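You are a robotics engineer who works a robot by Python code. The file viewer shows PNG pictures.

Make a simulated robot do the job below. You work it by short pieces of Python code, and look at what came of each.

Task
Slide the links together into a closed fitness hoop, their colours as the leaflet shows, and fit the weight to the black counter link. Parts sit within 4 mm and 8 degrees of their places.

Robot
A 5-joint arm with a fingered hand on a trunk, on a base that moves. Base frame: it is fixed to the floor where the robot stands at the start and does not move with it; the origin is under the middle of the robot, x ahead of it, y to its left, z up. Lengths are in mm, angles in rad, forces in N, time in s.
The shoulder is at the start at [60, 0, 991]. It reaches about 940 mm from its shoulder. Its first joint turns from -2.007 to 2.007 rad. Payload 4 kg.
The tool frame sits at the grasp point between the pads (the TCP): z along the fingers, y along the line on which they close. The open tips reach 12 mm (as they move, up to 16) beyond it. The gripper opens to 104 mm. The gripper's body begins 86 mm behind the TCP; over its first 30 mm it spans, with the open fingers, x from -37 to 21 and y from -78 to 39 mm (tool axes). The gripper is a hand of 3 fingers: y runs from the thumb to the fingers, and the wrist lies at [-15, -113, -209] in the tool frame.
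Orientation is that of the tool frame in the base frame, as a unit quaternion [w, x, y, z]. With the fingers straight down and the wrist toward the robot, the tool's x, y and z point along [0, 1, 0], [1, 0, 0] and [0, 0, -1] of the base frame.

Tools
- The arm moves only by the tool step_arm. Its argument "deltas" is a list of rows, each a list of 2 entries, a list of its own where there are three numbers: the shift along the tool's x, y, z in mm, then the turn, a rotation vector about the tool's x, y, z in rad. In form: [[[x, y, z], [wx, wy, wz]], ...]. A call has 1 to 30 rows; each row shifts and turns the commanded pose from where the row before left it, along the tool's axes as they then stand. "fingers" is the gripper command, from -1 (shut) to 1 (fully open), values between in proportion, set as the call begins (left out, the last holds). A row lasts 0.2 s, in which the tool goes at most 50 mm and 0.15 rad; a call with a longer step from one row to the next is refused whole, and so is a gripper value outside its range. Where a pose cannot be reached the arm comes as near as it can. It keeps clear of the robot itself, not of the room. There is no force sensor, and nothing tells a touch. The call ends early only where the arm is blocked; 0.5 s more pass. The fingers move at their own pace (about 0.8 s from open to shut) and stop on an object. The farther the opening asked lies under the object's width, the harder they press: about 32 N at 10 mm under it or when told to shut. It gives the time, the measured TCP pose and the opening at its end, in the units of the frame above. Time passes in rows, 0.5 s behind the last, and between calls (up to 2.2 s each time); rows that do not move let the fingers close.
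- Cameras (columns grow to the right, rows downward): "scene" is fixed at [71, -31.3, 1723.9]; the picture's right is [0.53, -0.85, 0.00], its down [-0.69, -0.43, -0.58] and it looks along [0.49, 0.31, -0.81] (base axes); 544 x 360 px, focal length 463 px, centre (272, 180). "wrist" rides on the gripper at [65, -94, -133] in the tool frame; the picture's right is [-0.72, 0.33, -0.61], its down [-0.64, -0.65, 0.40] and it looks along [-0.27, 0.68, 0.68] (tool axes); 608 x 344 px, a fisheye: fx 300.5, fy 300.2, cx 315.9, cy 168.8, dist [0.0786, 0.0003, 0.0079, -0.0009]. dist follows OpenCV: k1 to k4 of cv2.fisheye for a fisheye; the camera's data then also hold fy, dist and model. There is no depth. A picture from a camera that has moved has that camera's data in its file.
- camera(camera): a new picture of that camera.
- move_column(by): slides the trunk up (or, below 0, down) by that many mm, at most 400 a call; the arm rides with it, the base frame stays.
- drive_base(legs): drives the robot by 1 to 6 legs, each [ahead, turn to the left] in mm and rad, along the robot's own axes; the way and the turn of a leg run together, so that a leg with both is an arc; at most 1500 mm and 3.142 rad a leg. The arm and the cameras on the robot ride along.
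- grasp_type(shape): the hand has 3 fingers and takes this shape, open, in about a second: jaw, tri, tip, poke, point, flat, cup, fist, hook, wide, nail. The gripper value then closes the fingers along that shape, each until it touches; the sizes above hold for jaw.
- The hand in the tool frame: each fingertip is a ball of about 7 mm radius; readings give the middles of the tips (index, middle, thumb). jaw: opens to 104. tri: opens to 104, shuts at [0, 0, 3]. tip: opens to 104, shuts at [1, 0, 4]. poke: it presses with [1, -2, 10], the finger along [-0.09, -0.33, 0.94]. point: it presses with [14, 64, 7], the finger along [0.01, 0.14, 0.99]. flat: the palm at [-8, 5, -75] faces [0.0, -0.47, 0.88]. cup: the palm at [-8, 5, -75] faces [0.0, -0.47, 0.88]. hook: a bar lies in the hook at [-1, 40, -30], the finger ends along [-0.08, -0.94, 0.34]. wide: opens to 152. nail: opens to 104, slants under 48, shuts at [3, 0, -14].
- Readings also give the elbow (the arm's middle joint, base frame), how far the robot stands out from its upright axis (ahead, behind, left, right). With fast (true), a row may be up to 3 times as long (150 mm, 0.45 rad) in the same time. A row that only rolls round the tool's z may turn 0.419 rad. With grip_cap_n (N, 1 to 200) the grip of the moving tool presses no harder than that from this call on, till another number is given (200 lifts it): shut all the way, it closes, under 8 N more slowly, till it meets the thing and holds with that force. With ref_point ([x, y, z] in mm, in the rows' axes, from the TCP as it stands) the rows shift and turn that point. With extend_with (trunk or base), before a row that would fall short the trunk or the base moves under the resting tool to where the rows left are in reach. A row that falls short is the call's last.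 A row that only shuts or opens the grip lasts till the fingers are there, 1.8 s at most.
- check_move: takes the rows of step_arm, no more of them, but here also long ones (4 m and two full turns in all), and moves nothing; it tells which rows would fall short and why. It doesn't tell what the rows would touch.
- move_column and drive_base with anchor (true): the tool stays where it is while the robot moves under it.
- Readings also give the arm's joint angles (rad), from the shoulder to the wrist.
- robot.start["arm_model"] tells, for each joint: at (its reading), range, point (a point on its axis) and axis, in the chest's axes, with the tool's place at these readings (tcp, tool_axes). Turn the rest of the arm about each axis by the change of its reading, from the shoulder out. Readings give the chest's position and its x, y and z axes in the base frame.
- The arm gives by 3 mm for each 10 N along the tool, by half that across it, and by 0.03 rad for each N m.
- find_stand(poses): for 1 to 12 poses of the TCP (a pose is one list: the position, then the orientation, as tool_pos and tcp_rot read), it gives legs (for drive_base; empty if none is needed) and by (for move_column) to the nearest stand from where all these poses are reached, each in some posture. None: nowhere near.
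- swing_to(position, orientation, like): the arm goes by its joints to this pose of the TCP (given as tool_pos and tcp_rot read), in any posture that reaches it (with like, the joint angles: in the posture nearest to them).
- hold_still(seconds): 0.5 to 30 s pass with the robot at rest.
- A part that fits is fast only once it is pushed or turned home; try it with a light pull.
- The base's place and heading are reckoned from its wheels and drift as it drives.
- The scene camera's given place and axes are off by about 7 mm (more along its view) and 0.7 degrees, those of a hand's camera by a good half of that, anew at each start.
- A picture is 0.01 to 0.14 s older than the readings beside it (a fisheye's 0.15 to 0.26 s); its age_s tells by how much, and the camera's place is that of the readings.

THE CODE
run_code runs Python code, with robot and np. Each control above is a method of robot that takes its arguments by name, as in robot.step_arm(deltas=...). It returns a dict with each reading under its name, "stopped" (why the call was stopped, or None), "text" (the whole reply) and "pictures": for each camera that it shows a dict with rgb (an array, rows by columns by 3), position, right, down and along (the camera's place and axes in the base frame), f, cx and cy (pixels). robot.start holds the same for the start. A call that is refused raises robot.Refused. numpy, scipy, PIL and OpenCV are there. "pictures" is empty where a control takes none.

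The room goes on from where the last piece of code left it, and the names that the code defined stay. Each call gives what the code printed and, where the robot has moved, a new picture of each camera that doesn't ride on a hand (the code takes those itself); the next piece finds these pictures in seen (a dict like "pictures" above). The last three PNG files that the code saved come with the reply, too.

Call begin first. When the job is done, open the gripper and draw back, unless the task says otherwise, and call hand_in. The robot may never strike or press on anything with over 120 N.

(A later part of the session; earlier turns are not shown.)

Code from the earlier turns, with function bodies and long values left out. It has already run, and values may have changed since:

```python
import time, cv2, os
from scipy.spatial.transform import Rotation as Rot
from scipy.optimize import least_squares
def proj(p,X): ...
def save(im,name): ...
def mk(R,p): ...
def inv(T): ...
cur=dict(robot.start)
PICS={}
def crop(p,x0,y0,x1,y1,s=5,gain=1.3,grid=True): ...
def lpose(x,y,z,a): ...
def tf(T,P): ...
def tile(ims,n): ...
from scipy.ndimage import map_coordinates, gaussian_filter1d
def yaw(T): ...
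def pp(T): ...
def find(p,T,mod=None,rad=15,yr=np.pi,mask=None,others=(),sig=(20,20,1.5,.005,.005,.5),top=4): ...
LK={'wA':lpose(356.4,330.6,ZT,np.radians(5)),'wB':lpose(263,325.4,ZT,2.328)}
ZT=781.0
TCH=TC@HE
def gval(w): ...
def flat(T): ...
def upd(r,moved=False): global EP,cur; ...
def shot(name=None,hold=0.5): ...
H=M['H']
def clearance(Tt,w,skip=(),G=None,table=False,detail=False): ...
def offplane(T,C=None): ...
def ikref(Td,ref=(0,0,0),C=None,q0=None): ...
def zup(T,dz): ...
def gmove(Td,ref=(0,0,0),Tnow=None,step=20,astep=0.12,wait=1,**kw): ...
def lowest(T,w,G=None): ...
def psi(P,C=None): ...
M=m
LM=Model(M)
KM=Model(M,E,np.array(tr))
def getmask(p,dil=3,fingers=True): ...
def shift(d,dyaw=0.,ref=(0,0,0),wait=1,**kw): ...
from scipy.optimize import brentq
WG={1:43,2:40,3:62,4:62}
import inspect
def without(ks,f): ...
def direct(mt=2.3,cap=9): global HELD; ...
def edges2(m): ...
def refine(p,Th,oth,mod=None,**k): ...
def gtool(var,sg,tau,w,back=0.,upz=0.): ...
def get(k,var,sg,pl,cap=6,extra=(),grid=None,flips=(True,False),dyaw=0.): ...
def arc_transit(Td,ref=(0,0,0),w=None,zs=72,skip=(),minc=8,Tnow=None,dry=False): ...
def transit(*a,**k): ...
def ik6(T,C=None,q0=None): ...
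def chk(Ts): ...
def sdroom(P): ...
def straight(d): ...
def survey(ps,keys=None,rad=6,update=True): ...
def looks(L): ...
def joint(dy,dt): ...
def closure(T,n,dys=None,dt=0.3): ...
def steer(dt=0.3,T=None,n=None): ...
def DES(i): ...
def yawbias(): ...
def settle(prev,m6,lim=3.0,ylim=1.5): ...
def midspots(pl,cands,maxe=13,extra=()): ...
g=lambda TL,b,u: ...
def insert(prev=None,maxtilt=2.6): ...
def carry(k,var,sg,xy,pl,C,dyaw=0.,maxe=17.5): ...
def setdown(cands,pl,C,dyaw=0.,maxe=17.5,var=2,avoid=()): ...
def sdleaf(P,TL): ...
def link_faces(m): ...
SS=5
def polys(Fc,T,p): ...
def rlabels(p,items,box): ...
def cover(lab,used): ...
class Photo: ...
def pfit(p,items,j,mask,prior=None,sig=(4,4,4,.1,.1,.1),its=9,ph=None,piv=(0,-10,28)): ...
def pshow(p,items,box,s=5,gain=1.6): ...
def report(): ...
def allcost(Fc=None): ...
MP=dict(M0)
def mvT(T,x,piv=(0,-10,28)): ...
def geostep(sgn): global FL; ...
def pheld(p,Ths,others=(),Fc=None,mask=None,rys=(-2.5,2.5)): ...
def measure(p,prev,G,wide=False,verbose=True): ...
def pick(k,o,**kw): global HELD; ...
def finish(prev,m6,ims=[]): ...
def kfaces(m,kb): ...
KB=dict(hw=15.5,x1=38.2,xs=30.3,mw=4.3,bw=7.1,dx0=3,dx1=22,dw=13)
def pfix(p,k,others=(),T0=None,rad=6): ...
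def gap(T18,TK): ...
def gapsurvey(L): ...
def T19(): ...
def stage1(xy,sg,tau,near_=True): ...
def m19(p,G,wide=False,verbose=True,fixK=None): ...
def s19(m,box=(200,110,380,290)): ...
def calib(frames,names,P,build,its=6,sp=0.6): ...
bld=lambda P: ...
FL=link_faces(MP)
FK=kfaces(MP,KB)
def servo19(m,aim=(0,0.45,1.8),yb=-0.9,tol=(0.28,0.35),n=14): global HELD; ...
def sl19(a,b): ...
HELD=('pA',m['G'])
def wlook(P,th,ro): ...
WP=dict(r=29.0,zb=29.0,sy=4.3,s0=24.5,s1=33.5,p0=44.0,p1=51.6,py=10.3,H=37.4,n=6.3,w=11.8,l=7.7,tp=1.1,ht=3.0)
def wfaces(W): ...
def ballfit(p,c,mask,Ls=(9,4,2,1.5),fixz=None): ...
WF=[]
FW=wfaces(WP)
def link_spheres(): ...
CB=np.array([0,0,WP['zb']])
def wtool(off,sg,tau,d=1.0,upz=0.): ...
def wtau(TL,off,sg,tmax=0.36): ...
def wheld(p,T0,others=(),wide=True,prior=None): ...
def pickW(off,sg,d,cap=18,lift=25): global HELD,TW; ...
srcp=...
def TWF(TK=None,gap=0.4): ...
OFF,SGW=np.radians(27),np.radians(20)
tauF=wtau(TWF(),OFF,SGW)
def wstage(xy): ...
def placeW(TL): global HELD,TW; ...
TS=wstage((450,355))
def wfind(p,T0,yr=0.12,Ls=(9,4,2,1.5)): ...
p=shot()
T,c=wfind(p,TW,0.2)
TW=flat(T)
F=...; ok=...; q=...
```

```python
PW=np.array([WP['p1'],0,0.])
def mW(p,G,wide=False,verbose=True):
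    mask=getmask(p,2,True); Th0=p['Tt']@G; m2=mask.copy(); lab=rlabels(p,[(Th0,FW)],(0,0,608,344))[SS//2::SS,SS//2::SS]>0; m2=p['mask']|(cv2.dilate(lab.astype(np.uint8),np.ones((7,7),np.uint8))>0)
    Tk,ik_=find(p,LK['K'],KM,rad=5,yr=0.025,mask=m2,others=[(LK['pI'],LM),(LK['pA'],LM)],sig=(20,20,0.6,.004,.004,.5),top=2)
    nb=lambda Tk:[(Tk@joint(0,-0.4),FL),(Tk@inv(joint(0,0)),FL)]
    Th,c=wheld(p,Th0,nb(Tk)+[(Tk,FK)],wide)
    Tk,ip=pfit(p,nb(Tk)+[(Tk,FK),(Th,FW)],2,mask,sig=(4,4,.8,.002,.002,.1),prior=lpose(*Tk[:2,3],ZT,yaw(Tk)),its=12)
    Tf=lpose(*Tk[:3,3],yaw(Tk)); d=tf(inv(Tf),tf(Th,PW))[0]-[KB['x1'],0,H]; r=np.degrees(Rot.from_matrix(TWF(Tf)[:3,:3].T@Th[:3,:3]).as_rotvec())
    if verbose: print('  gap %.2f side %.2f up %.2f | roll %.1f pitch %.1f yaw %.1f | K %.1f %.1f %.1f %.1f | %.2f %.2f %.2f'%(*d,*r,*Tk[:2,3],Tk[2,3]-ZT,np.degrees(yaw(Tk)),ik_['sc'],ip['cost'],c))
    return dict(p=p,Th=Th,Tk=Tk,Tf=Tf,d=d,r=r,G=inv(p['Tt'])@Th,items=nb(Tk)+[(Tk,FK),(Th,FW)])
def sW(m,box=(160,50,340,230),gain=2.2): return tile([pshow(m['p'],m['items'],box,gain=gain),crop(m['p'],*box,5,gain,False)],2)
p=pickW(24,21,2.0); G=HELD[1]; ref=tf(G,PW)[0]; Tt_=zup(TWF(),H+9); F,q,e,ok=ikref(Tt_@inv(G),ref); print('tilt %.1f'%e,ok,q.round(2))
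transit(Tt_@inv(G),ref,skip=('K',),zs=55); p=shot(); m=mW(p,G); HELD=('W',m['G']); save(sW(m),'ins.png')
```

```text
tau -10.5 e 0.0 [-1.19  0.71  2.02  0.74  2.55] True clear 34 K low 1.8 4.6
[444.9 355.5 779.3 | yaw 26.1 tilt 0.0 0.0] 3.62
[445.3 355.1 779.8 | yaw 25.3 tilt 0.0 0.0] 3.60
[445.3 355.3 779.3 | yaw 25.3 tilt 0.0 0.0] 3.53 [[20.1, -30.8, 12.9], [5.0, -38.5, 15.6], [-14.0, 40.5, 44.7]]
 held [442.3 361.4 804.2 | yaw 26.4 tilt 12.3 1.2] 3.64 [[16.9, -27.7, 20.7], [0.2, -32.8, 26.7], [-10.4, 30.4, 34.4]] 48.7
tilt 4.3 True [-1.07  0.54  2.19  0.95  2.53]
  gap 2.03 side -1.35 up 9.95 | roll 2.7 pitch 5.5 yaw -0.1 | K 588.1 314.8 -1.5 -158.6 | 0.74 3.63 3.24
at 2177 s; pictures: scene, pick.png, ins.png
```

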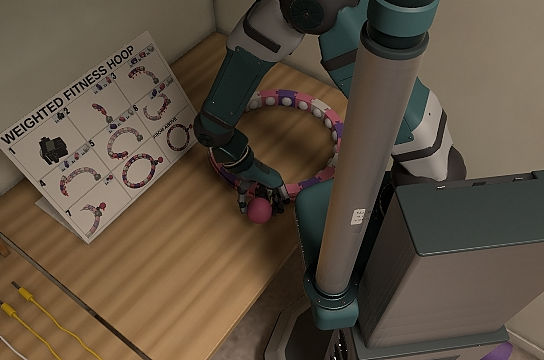

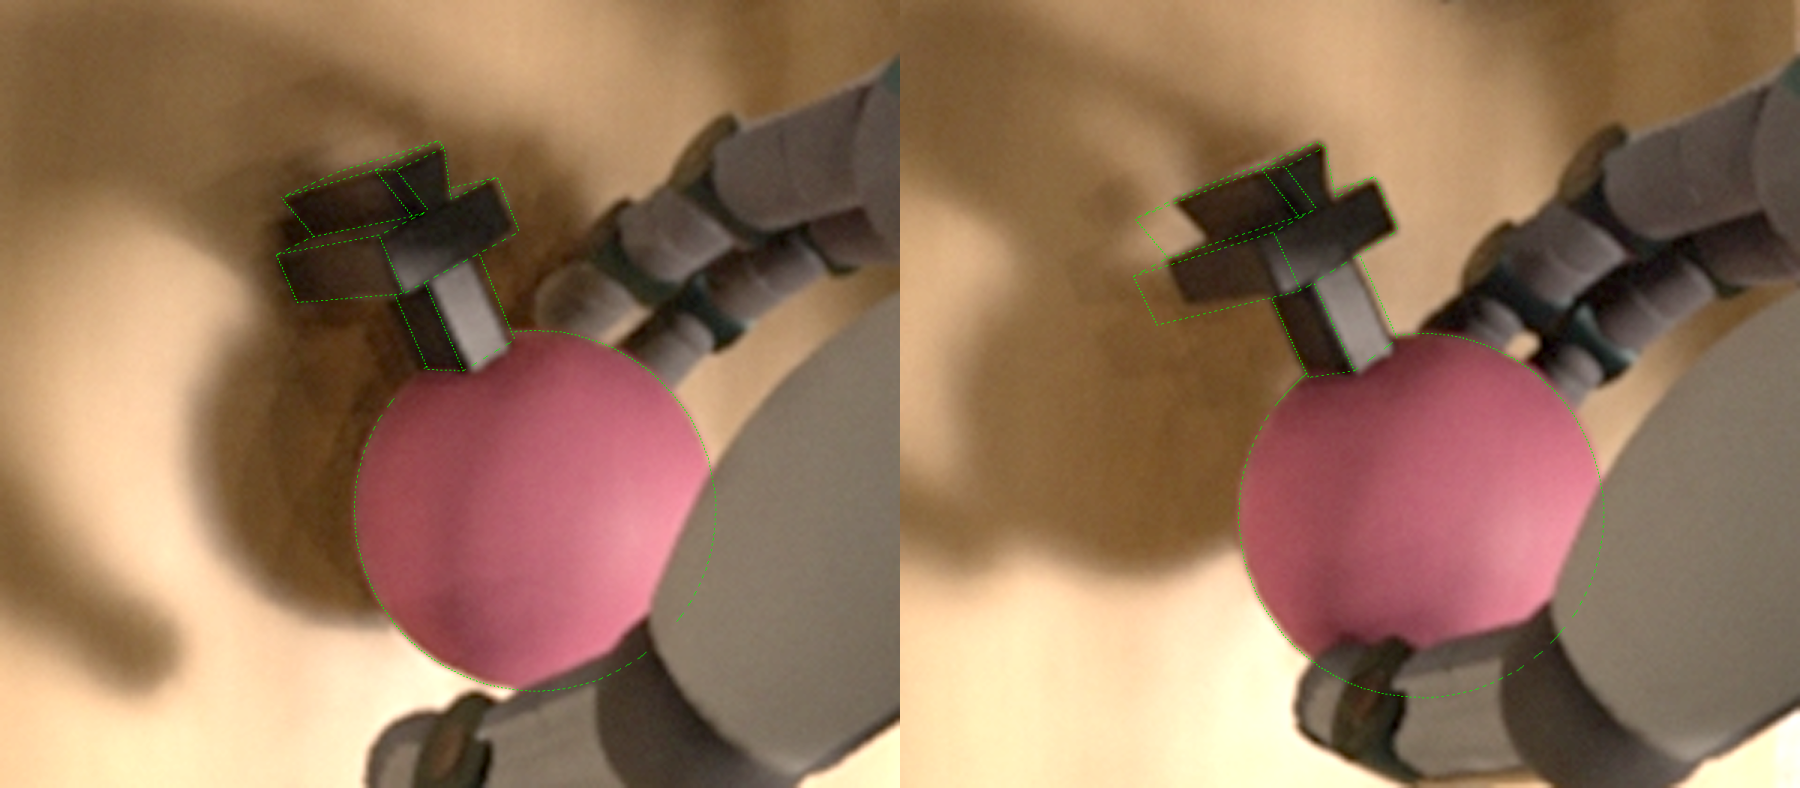

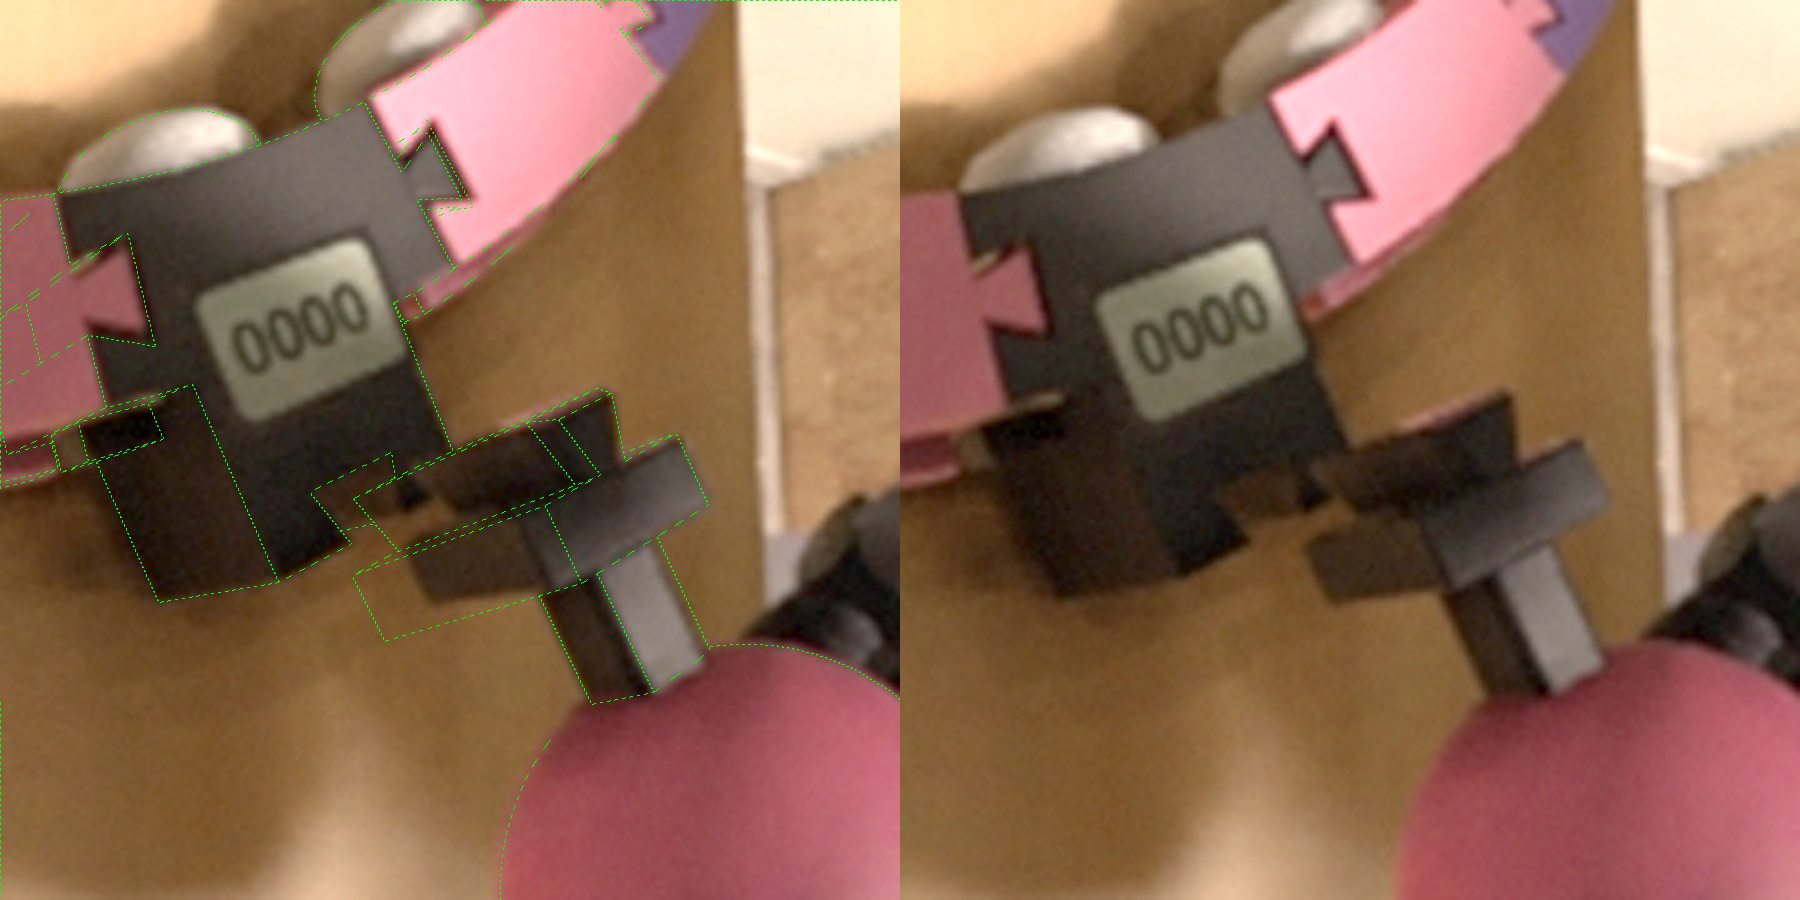

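```python
import inspect
Gnom=inv(wtool(np.radians(24),np.radians(21),np.radians(-10.5),2))
print(Gnom.round(3))
Gw=HELD[1]
print('rel',np.degrees(Rot.from_matrix(Gnom[:3,:3].T@Gw[:3,:3]).as_rotvec()).round(1), (tf(Gw,CB)-tf(Gnom,CB)).round(1))
shift([0,0,14],0,tf(Gw,CB)[0],wait=2)
p=shot('wA1')
Ga=mk(Gnom[:3,:3],tf(Gw,CB)[0]-Gnom[:3,:3]@CB)
m1=mW(p,Ga); m2=mW(p,Gw)
save(tile([sW(m1),sW(m2)],1),'v1.png')
save(crop(p,0,0,608,344,2,1.8,False),'v2.png')
```

```text
[[ 0.898  0.4   -0.182  5.14 ]
 [ 0.32  -0.879 -0.352 10.438]
 [-0.301  0.258 -0.918 27.49 ]
 [ 0.     0.     0.     1.   ]]
rel [14.3  2.9  1. ] [[ 1.6 -0.5  1.3]]
  gap 1.72 side 5.96 up 25.94 | roll -10.1 pitch 4.0 yaw -1.4 | K 588.6 314.1 -1.1 -158.6 | 0.73 3.54 3.43
  gap 1.73 side -3.11 up 24.07 | roll 3.5 pitch 5.0 yaw 1.3 | K 588.5 314.2 -0.9 -158.7 | 0.73 3.57 3.28
at 2179 s; pictures: scene, v1.png, v2.png
```

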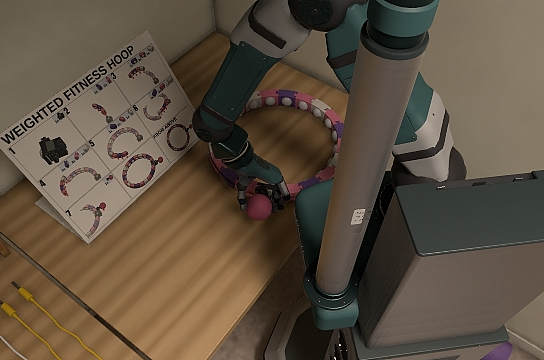

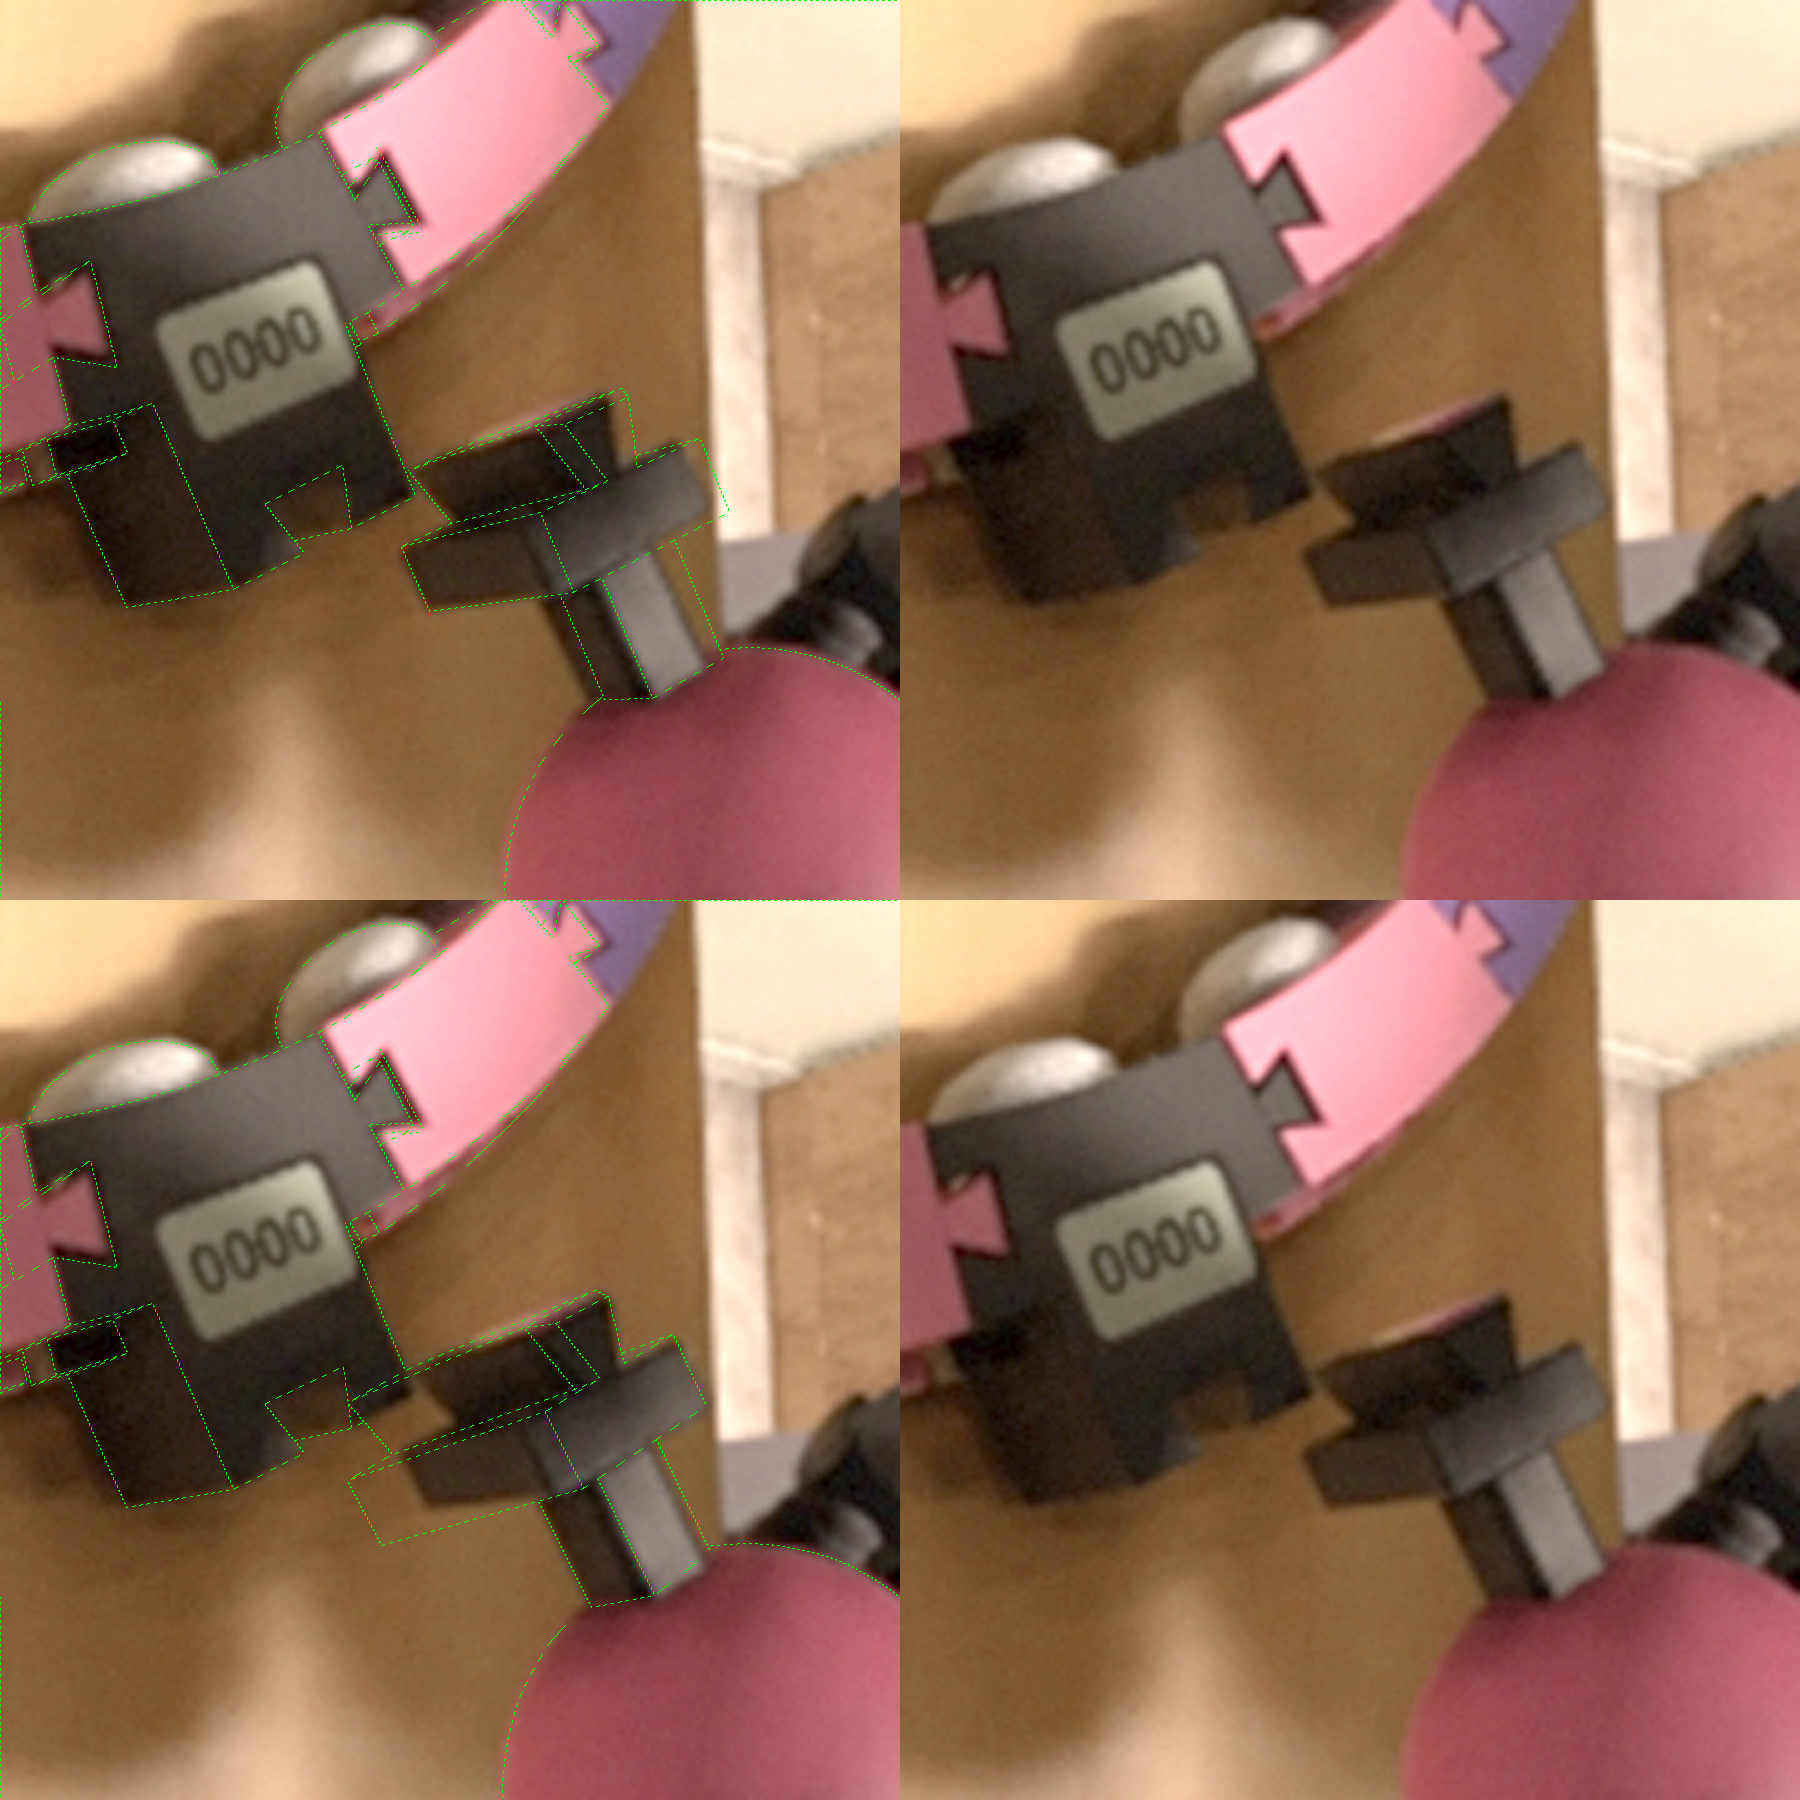

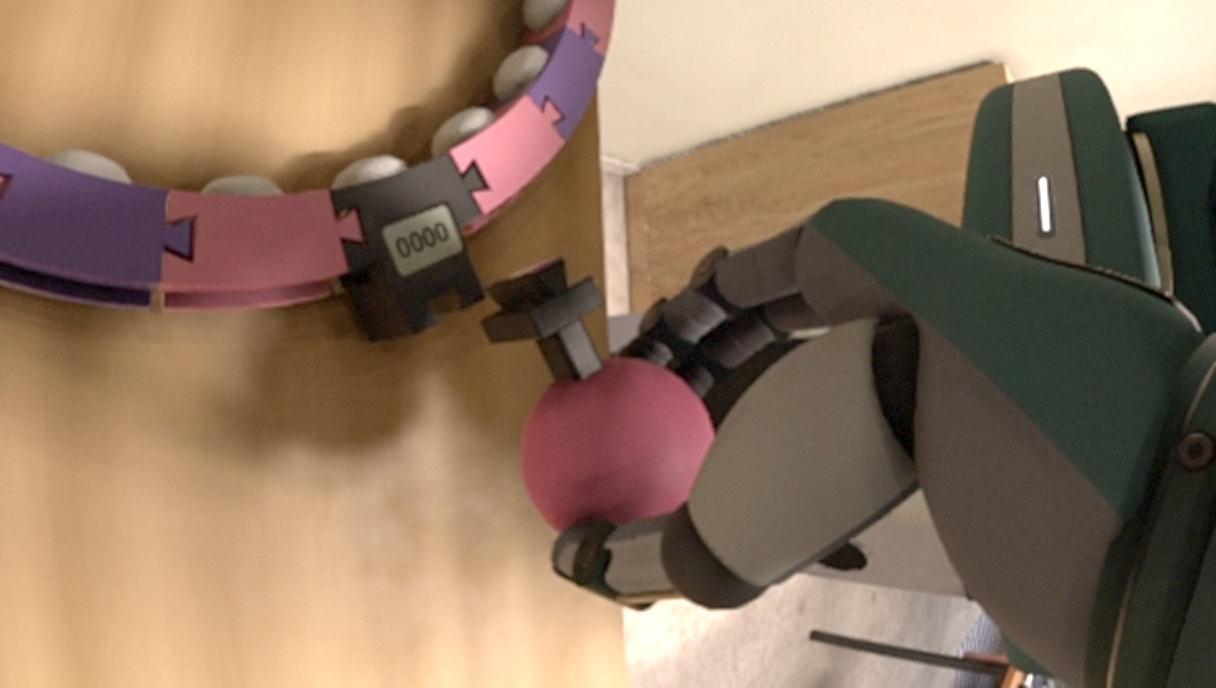

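```python
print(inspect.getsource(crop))
ps=[shot() for _ in range(3)]
pa=dict(ps[0]); pa['rgb']=np.mean([q['rgb'].astype(float) for q in ps+[p]],0).round().astype(np.uint8)
PICS['wA1avg']=pa
im=crop(pa,235,122,315,202,14,3.0,True)
save(im,'v1.png')
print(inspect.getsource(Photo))
print([ (f if not isinstance(f,np.ndarray) else f.round(1).tolist()) for f in FW][:3], len(FW))
```

```text
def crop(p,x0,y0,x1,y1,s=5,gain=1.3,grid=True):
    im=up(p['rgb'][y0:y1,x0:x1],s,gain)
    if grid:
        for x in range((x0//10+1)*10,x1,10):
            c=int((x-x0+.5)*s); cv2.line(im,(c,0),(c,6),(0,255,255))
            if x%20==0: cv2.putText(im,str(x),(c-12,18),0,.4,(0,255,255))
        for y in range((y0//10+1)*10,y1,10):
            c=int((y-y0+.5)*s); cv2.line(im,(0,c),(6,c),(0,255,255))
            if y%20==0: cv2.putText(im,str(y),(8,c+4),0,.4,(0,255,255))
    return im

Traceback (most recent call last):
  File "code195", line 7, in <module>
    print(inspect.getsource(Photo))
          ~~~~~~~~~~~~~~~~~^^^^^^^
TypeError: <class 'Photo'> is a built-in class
at 2181 s; pictures: scene, v1.png
```

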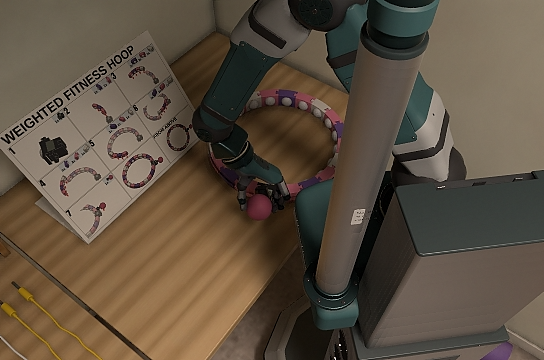

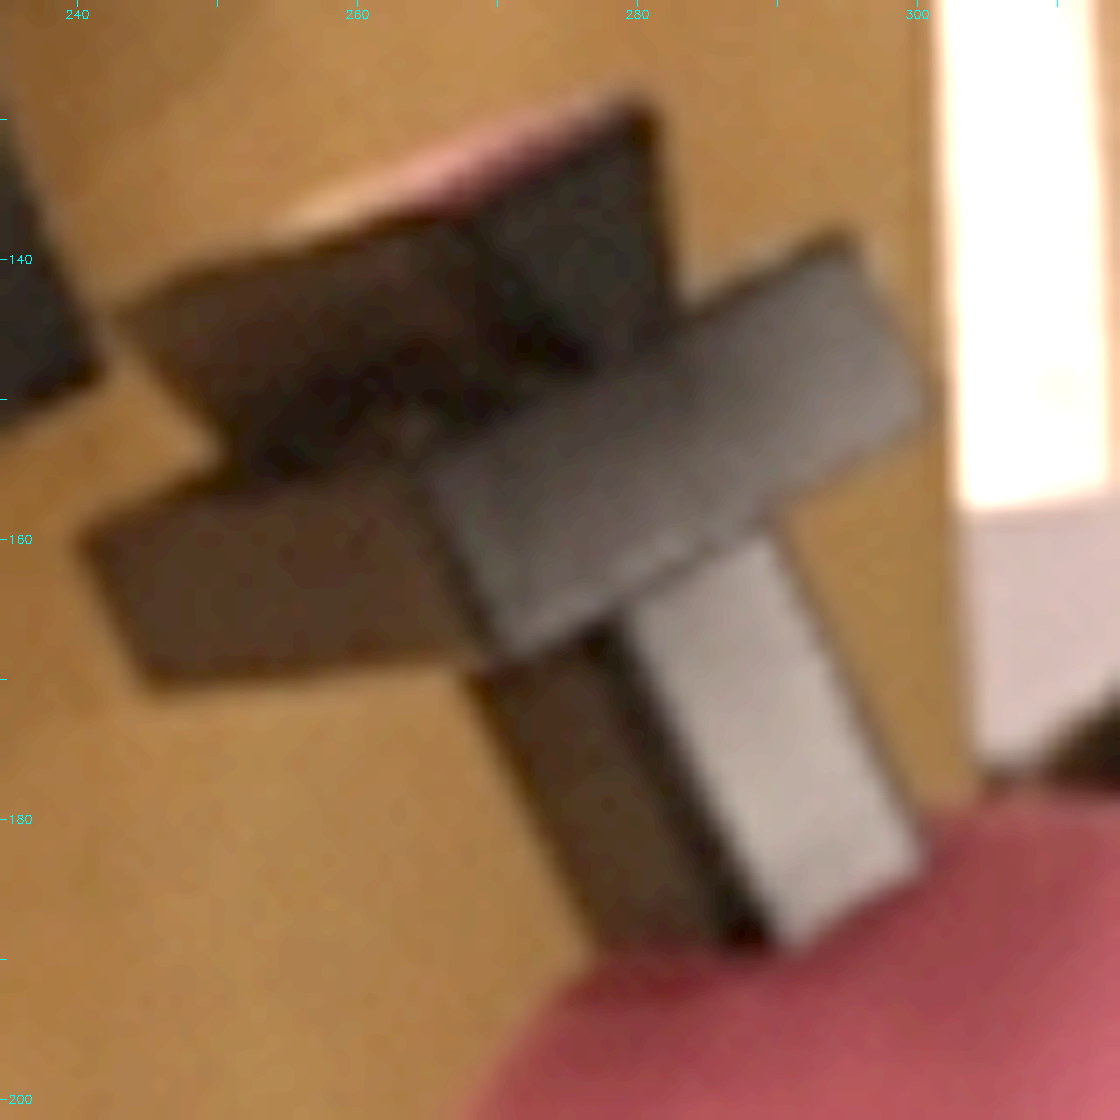

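```python
Z=lambda X,Y:(235+X/14-0.5,122+Y/14-0.5)
Th=m1['Th']
print(proj(pa,tf(Th,[(WP['p1'],10.6,38),(WP['p1'],-10.6,38)])))
def wpts(W,s):
    p0,p1,py,Hh,n,w,l=[W[k] for k in ('p0','p1','py','H','n','w','l')]
    return np.array([(p1,s*py,Hh),(p1,-s*py,Hh),(p0,-s*py,Hh),(p0,s*py,Hh),(p1,s*py,0),(p0,s*py,0),(p1+l,s*w/2,0),(p1+l,-s*w/2,Hh),(p1+l,s*w/2,Hh)])
U=np.array([Z(*u) for u in [(420,470),(848,228),(932,408),(502,662),(72,530),(148,698),(112,318),(650,92),(465,215)]])
s=1 if proj(pa,tf(Th,[(WP['p1'],10.6,38)]))[0,0]<proj(pa,tf(Th,[(WP['p1'],-10.6,38)]))[0,0] else -1
cb=ballfit(pa,tf(Th,CB)[0],getmask(pa,2,True),(3,2,1.5)); print('ball',cb,tf(Th,CB))
def fitc(U,T0,W,cb,wb=(2,2,0.6)):
    Rc=np.array([pa['right'],pa['down'],pa['along']])
    def res(x):
        T=mvT(T0,x,CB); return np.r_[(proj(pa,tf(T,wpts(W,s)))-U).ravel()/0.4,(Rc@(tf(T,CB)[0]-cb))*wb]
    o=least_squares(res,np.zeros(6)); return mvT(T0,o.x,CB),o.fun
for Hh in (38.35,37.6,37):
    W=dict(WP); W['H']=Hh
    T,f=fitc(U,Th,W,cb); r=np.degrees(Rot.from_matrix(TWF(m1['Tf'])[:3,:3].T@T[:3,:3]).as_rotvec())
    print(Hh,r.round(1),(tf(inv(m1['Tf']),tf(T,PW))[0]-[KB['x1'],0,H]).round(2),(f[:-3]*0.4).reshape(-1,2).round(1).tolist(),f[-3:].round(1), (f**2).sum().round(1))
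    Gc=inv(pa['Tt'])@T; print('  rel nominal',np.degrees(Rot.from_matrix(Gnom[:3,:3].T@Gc[:3,:3]).as_rotvec()).round(1))
save(pshow(pa,[(T,FW)],(215,100,365,280),gain=2.6),'v1.png')
```

```text
[[267.383 152.06 ]
 [298.913 137.215]]
ball [505.589 282.682 875.351] [[504.884 281.908 874.566]]
38.35 [-12.5   4.3   1.3] [ 2.47  9.19 21.07] [[-0.3, -0.8], [0.3, 0.0], [0.6, 1.2], [0.9, 0.3], [0.4, -0.1], [0.9, 0.1], [-1.5, 0.2], [1.3, -0.2], [-2.4, -0.6]] [-1.  -0.2  4.5] 114.1
  rel nominal [-1.   1.5  1.9]
37.6 [-12.1   4.1   1.2] [ 2.36  8.82 21.64] [[-0.2, -0.8], [0.2, 0.1], [0.5, 1.3], [1.0, 0.3], [0.4, -0.1], [0.9, 0.1], [-1.5, 0.1], [1.3, -0.1], [-2.4, -0.6]] [-0.6 -0.2  4.2] 108.7
  rel nominal [-0.6  1.4  1.8]
37 [-11.7   4.    1.2] [ 2.27  8.51 22.1 ] [[-0.2, -0.9], [0.1, 0.1], [0.4, 1.3], [1.0, 0.2], [0.4, -0.2], [0.9, 0.1], [-1.5, 0.0], [1.3, -0.1], [-2.3, -0.6]] [-0.3 -0.2  3.9] 105.2
  rel nominal [-0.2  1.3  1.7]
at 2181 s; pictures: v1.png
```

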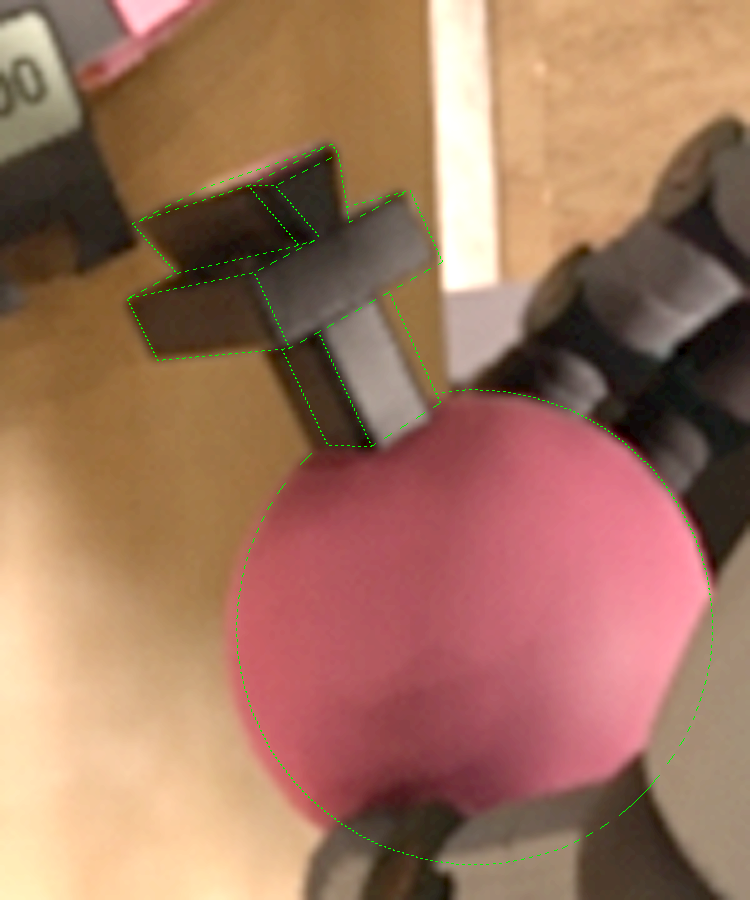

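```python
print(M, MP, WG)
for nm in ['WV','FR','ps','HP','KP']:
    L=globals()[nm]; print(nm,len(L),[ (q['position'].round().tolist(), q['r']['time_s'] if 'r' in q else None) for q in L][:12])
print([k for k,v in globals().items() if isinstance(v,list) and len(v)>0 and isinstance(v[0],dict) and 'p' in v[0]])
print(pp(TW))
```

```text
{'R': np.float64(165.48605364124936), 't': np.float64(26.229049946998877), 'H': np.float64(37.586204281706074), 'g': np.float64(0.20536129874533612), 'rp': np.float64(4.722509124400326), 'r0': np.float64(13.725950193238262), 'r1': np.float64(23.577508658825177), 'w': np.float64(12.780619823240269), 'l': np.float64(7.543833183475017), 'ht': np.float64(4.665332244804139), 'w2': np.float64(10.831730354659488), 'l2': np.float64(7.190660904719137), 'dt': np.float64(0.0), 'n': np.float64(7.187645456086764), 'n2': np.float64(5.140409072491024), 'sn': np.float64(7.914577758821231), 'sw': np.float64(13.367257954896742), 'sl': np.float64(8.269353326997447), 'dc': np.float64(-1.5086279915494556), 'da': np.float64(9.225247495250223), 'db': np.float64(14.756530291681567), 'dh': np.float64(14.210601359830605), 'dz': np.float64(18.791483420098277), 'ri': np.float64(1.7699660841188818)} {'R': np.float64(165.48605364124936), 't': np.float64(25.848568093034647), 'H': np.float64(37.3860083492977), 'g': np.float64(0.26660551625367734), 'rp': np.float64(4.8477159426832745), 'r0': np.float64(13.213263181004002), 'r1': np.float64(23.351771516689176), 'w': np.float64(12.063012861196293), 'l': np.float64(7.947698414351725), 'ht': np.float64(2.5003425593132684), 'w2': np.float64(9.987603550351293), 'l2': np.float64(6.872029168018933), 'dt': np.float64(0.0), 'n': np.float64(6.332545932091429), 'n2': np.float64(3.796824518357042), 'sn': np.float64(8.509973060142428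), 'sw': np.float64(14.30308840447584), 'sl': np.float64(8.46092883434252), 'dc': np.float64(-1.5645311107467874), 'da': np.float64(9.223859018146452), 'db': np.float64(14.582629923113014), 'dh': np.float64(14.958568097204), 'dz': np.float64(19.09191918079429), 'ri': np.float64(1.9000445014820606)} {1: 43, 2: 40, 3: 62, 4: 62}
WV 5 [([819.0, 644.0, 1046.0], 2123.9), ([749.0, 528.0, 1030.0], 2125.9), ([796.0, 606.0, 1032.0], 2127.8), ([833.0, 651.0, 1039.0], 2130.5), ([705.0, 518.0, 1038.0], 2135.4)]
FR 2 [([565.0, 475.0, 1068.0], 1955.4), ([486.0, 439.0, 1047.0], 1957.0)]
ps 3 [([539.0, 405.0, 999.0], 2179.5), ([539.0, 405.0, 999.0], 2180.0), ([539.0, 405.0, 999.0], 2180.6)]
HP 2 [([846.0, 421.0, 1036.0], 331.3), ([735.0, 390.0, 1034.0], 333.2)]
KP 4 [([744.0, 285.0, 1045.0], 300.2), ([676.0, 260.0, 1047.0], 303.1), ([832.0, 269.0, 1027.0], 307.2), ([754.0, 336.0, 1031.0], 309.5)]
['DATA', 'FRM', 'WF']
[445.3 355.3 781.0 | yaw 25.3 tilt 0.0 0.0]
at 2181 s; pictures: none, as the robot has not moved
```

```python
print(len(WF),[ (D['kind'],D['fit'],[pp(T) for T in D['T']]) for D in WF])
ims=[]
for D in WF:
    j=D['fit'][0]; T=D['T'][j]; u=proj(D['p'],tf(T,[35,0,25]))[0].astype(int); box=(max(u[0]-45,0),max(u[1]-45,0),max(u[0]-45,0)+90,max(u[1]-45,0)+90)
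    ims+= [pshow(D['p'],[(T,FW)],box,gain=2.6),crop(D['p'],*box,5,2.6,False)]
save(tile(ims,4),'v1.png')
```

```text
4 [('W', [0], ['[800.0 605.9 780.9 | yaw 79.7 tilt -0.1 -0.0]']), ('W', [0], ['[799.9 604.4 780.3 | yaw 79.9 tilt -0.1 -0.1]']), ('W', [0], ['[800.4 605.8 781.2 | yaw 79.7 tilt -0.1 -0.1]']), ('W', [0], ['[800.6 605.7 780.9 | yaw 79.7 tilt 0.0 -0.2]'])]
at 2181 s; pictures: v1.png
```

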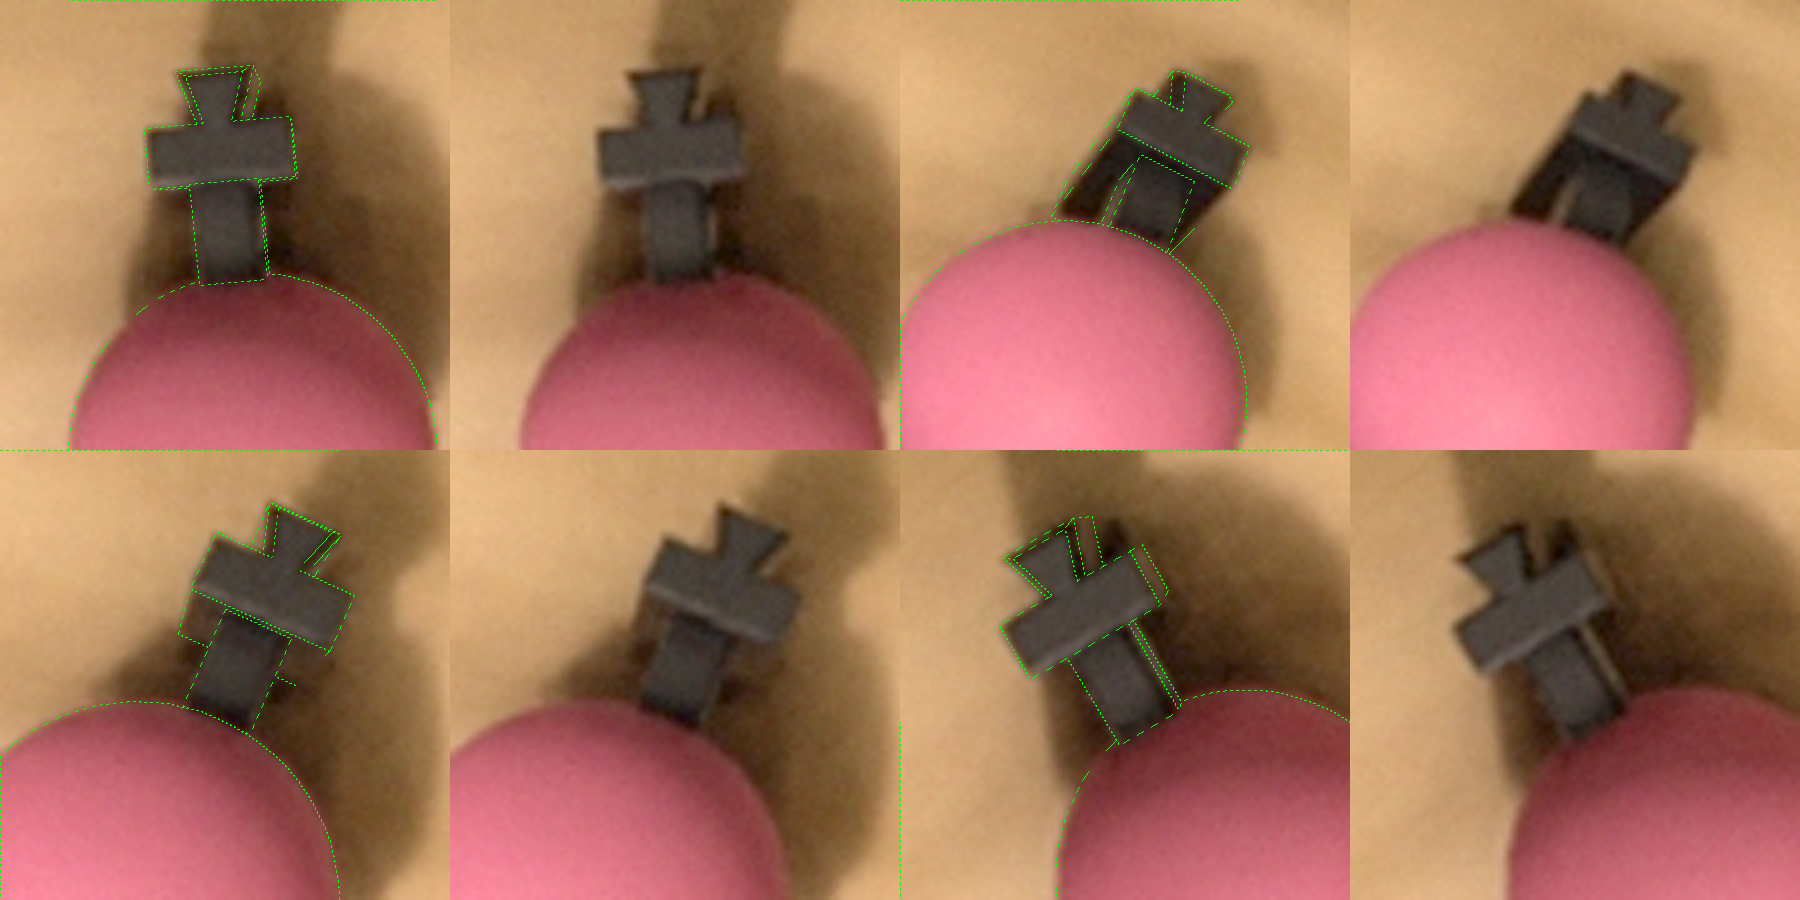

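```python
import copy
print({k:(v if k not in('p','mask') else '..') for k,v in WF[0].items()})
W2=dict(WP); W2.update(sy=4.4,s0=21,s1=35,H=37.6)
Wc=dict(WP); Wc['H']=37.6
T0,f=fitc(U,Th,Wc,cb,wb=(2,2,1.5))
F2=[dict(D,T=list(D['T'])) for D in WF]+[dict(p=pa,mask=getmask(pa,2,True),T=[T0],kind=['W'],flat=[False],fit=[0]) for _ in range(2)]
names=['r','zb','sy','s0','s1','p0','p1','py','H','n','w','l','tp']
for k in range(3): calib(F2,names,W2,lambda P:{'W':wfaces(P)},its=6,sp=1.0)
T=F2[-1]['T'][0]; r=np.degrees(Rot.from_matrix(TWF(m1['Tf'])[:3,:3].T@T[:3,:3]).as_rotvec()); print(r.round(1),(tf(inv(m1['Tf']),tf(T,[W2['p1'],0,0]))[0]-[KB['x1'],0,H]).round(2))
Gc=inv(pa['Tt'])@T; print('rel nominal',np.degrees(Rot.from_matrix(Gnom[:3,:3].T@Gc[:3,:3]).as_rotvec()).round(1),(tf(Gc,[0,0,W2['zb']])-tf(Gnom,CB)).round(1))
save(tile([pshow(pa,[(T,wfaces(W2))],(215,100,365,280),gain=2.6),crop(pa,215,100,365,280,5,2.6,False)],2),'v1.png')
```

```text
{'p': '..', 'mask': '..', 'T': [array([[  0.179,  -0.984,  -0.001, 799.985],
       [  0.984,   0.179,  -0.   , 605.905],
       [  0.   ,  -0.001,   1.   , 780.898],
       [  0.   ,   0.   ,   0.   ,   1.   ]])], 'kind': 'W', 'flat': [1], 'fit': [0]}
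3.303 3.252 3.214 3.208 3.204 3.204 {'r': '28.60>28.73', 'zb': '28.20>28.20', 'sy': '4.40>4.82', 's0': '21.00>19.29', 's1': '35.00>36.50', 'p0': '42.80>42.98', 'p1': '51.53>51.45', 'py': '10.66>10.75', 'H': '37.60>37.94', 'n': '6.23>5.14', 'w': '11.37>11.42', 'l': '8.18>8.43', 'tp': '1.15>1.03'}
3.190 3.185 3.193 3.180 3.177 3.185 {'r': '28.73>28.77', 'zb': '28.20>27.85', 'sy': '4.82>5.10', 's0': '19.29>19.80', 's1': '36.50>36.89', 'p0': '42.98>42.91', 'p1': '51.45>51.55', 'py': '10.75>10.70', 'H': '37.94>37.70', 'n': '5.14>5.35', 'w': '11.42>11.40', 'l': '8.43>8.25', 'tp': '1.03>0.92'}
3.180 3.183 3.182 3.190 3.180 3.194 {'r': '28.77>28.76', 'zb': '27.85>27.83', 'sy': '5.10>5.13', 's0': '19.80>19.98', 's1': '36.89>37.15', 'p0': '42.91>42.85', 'p1': '51.55>51.49', 'py': '10.70>10.69', 'H': '37.70>38.12', 'n': '5.35>5.22', 'w': '11.40>11.24', 'l': '8.25>8.23', 'tp': '0.92>0.99'}
[-11.9   4.6   0.2] [ 1.89  6.54 24.54]
rel nominal [-0.4  2.   0.8] [[1.1 0.6 2.2]]
at 2181 s; pictures: v1.png
```

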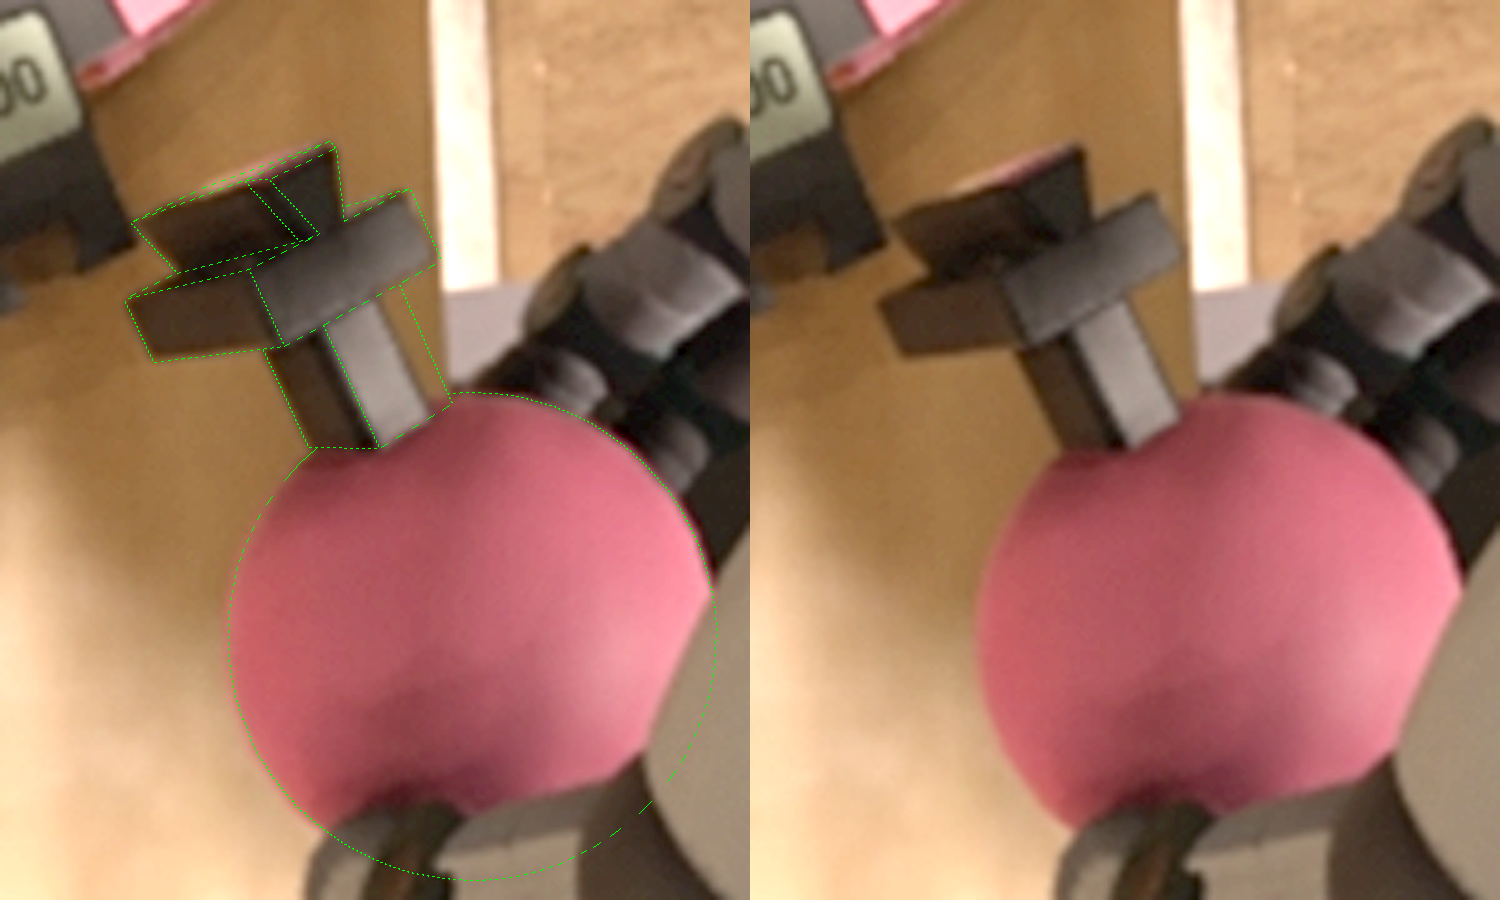

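```python
W3=dict(W2); W3.update(r=28.7,zb=28.4,sy=4.25,s0=20,s1=33.5,H=37.6,n=6.2,w=11.5,tp=1.0,l=8.1)
F3=[dict(p=pa,mask=getmask(pa,2,True),T=[T],kind=['W'],flat=[False],fit=[0])]
for k in range(2): calib(F3,['sy','s0','s1'],W3,lambda P:{'W':wfaces(P)},its=6,sp=1.0)
T=F3[-1]['T'][0]; r=np.degrees(Rot.from_matrix(TWF(m1['Tf'])[:3,:3].T@T[:3,:3]).as_rotvec()); print(r.round(1),(tf(inv(m1['Tf']),tf(T,[W3['p1'],0,0]))[0]-[KB['x1'],0,H]).round(2))
Gc=inv(pa['Tt'])@T; print('rel nominal',np.degrees(Rot.from_matrix(Gnom[:3,:3].T@Gc[:3,:3]).as_rotvec()).round(1),(tf(Gc,[0,0,W3['zb']])).round(1))
save(tile([pshow(pa,[(T,wfaces(W3))],(215,100,365,280),gain=2.6),crop(pa,215,100,365,280,5,2.6,False)],2),'v1.png')
F,q,e,ok=ikref(zup(TWF(),H+20)@inv(Gc),tf(Gc,PW)[0]); print(q.round(2),e,ok,pp(F@Gc), np.degrees(Rot.from_matrix(TWF()[:3,:3].T@(F@Gc)[:3,:3]).as_rotvec()).round(1))
```

```text
3.510 3.308 3.247 3.226 3.222 3.226 {'sy': '4.25>3.36', 's0': '20.00>16.02', 's1': '33.50>33.68'}
3.230 3.240 3.227 3.236 3.233 3.233 {'sy': '3.36>3.35', 's0': '16.02>16.08', 's1': '33.68>33.65'}
[-12.1   4.4  -0.1] [ 1.72  6.37 24.84]
rel nominal [-0.5  1.8  0.5] [[1.2 0.4 3.2]]
[ 0.61  1.3   4.38  1.38 -1.69] 24.28779504298886 False [503.1 282.4 832.5 | yaw 20.1 tilt 23.4 -6.7] [23.3 -7.   0. ]
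at 2181 s; pictures: v1.png
```

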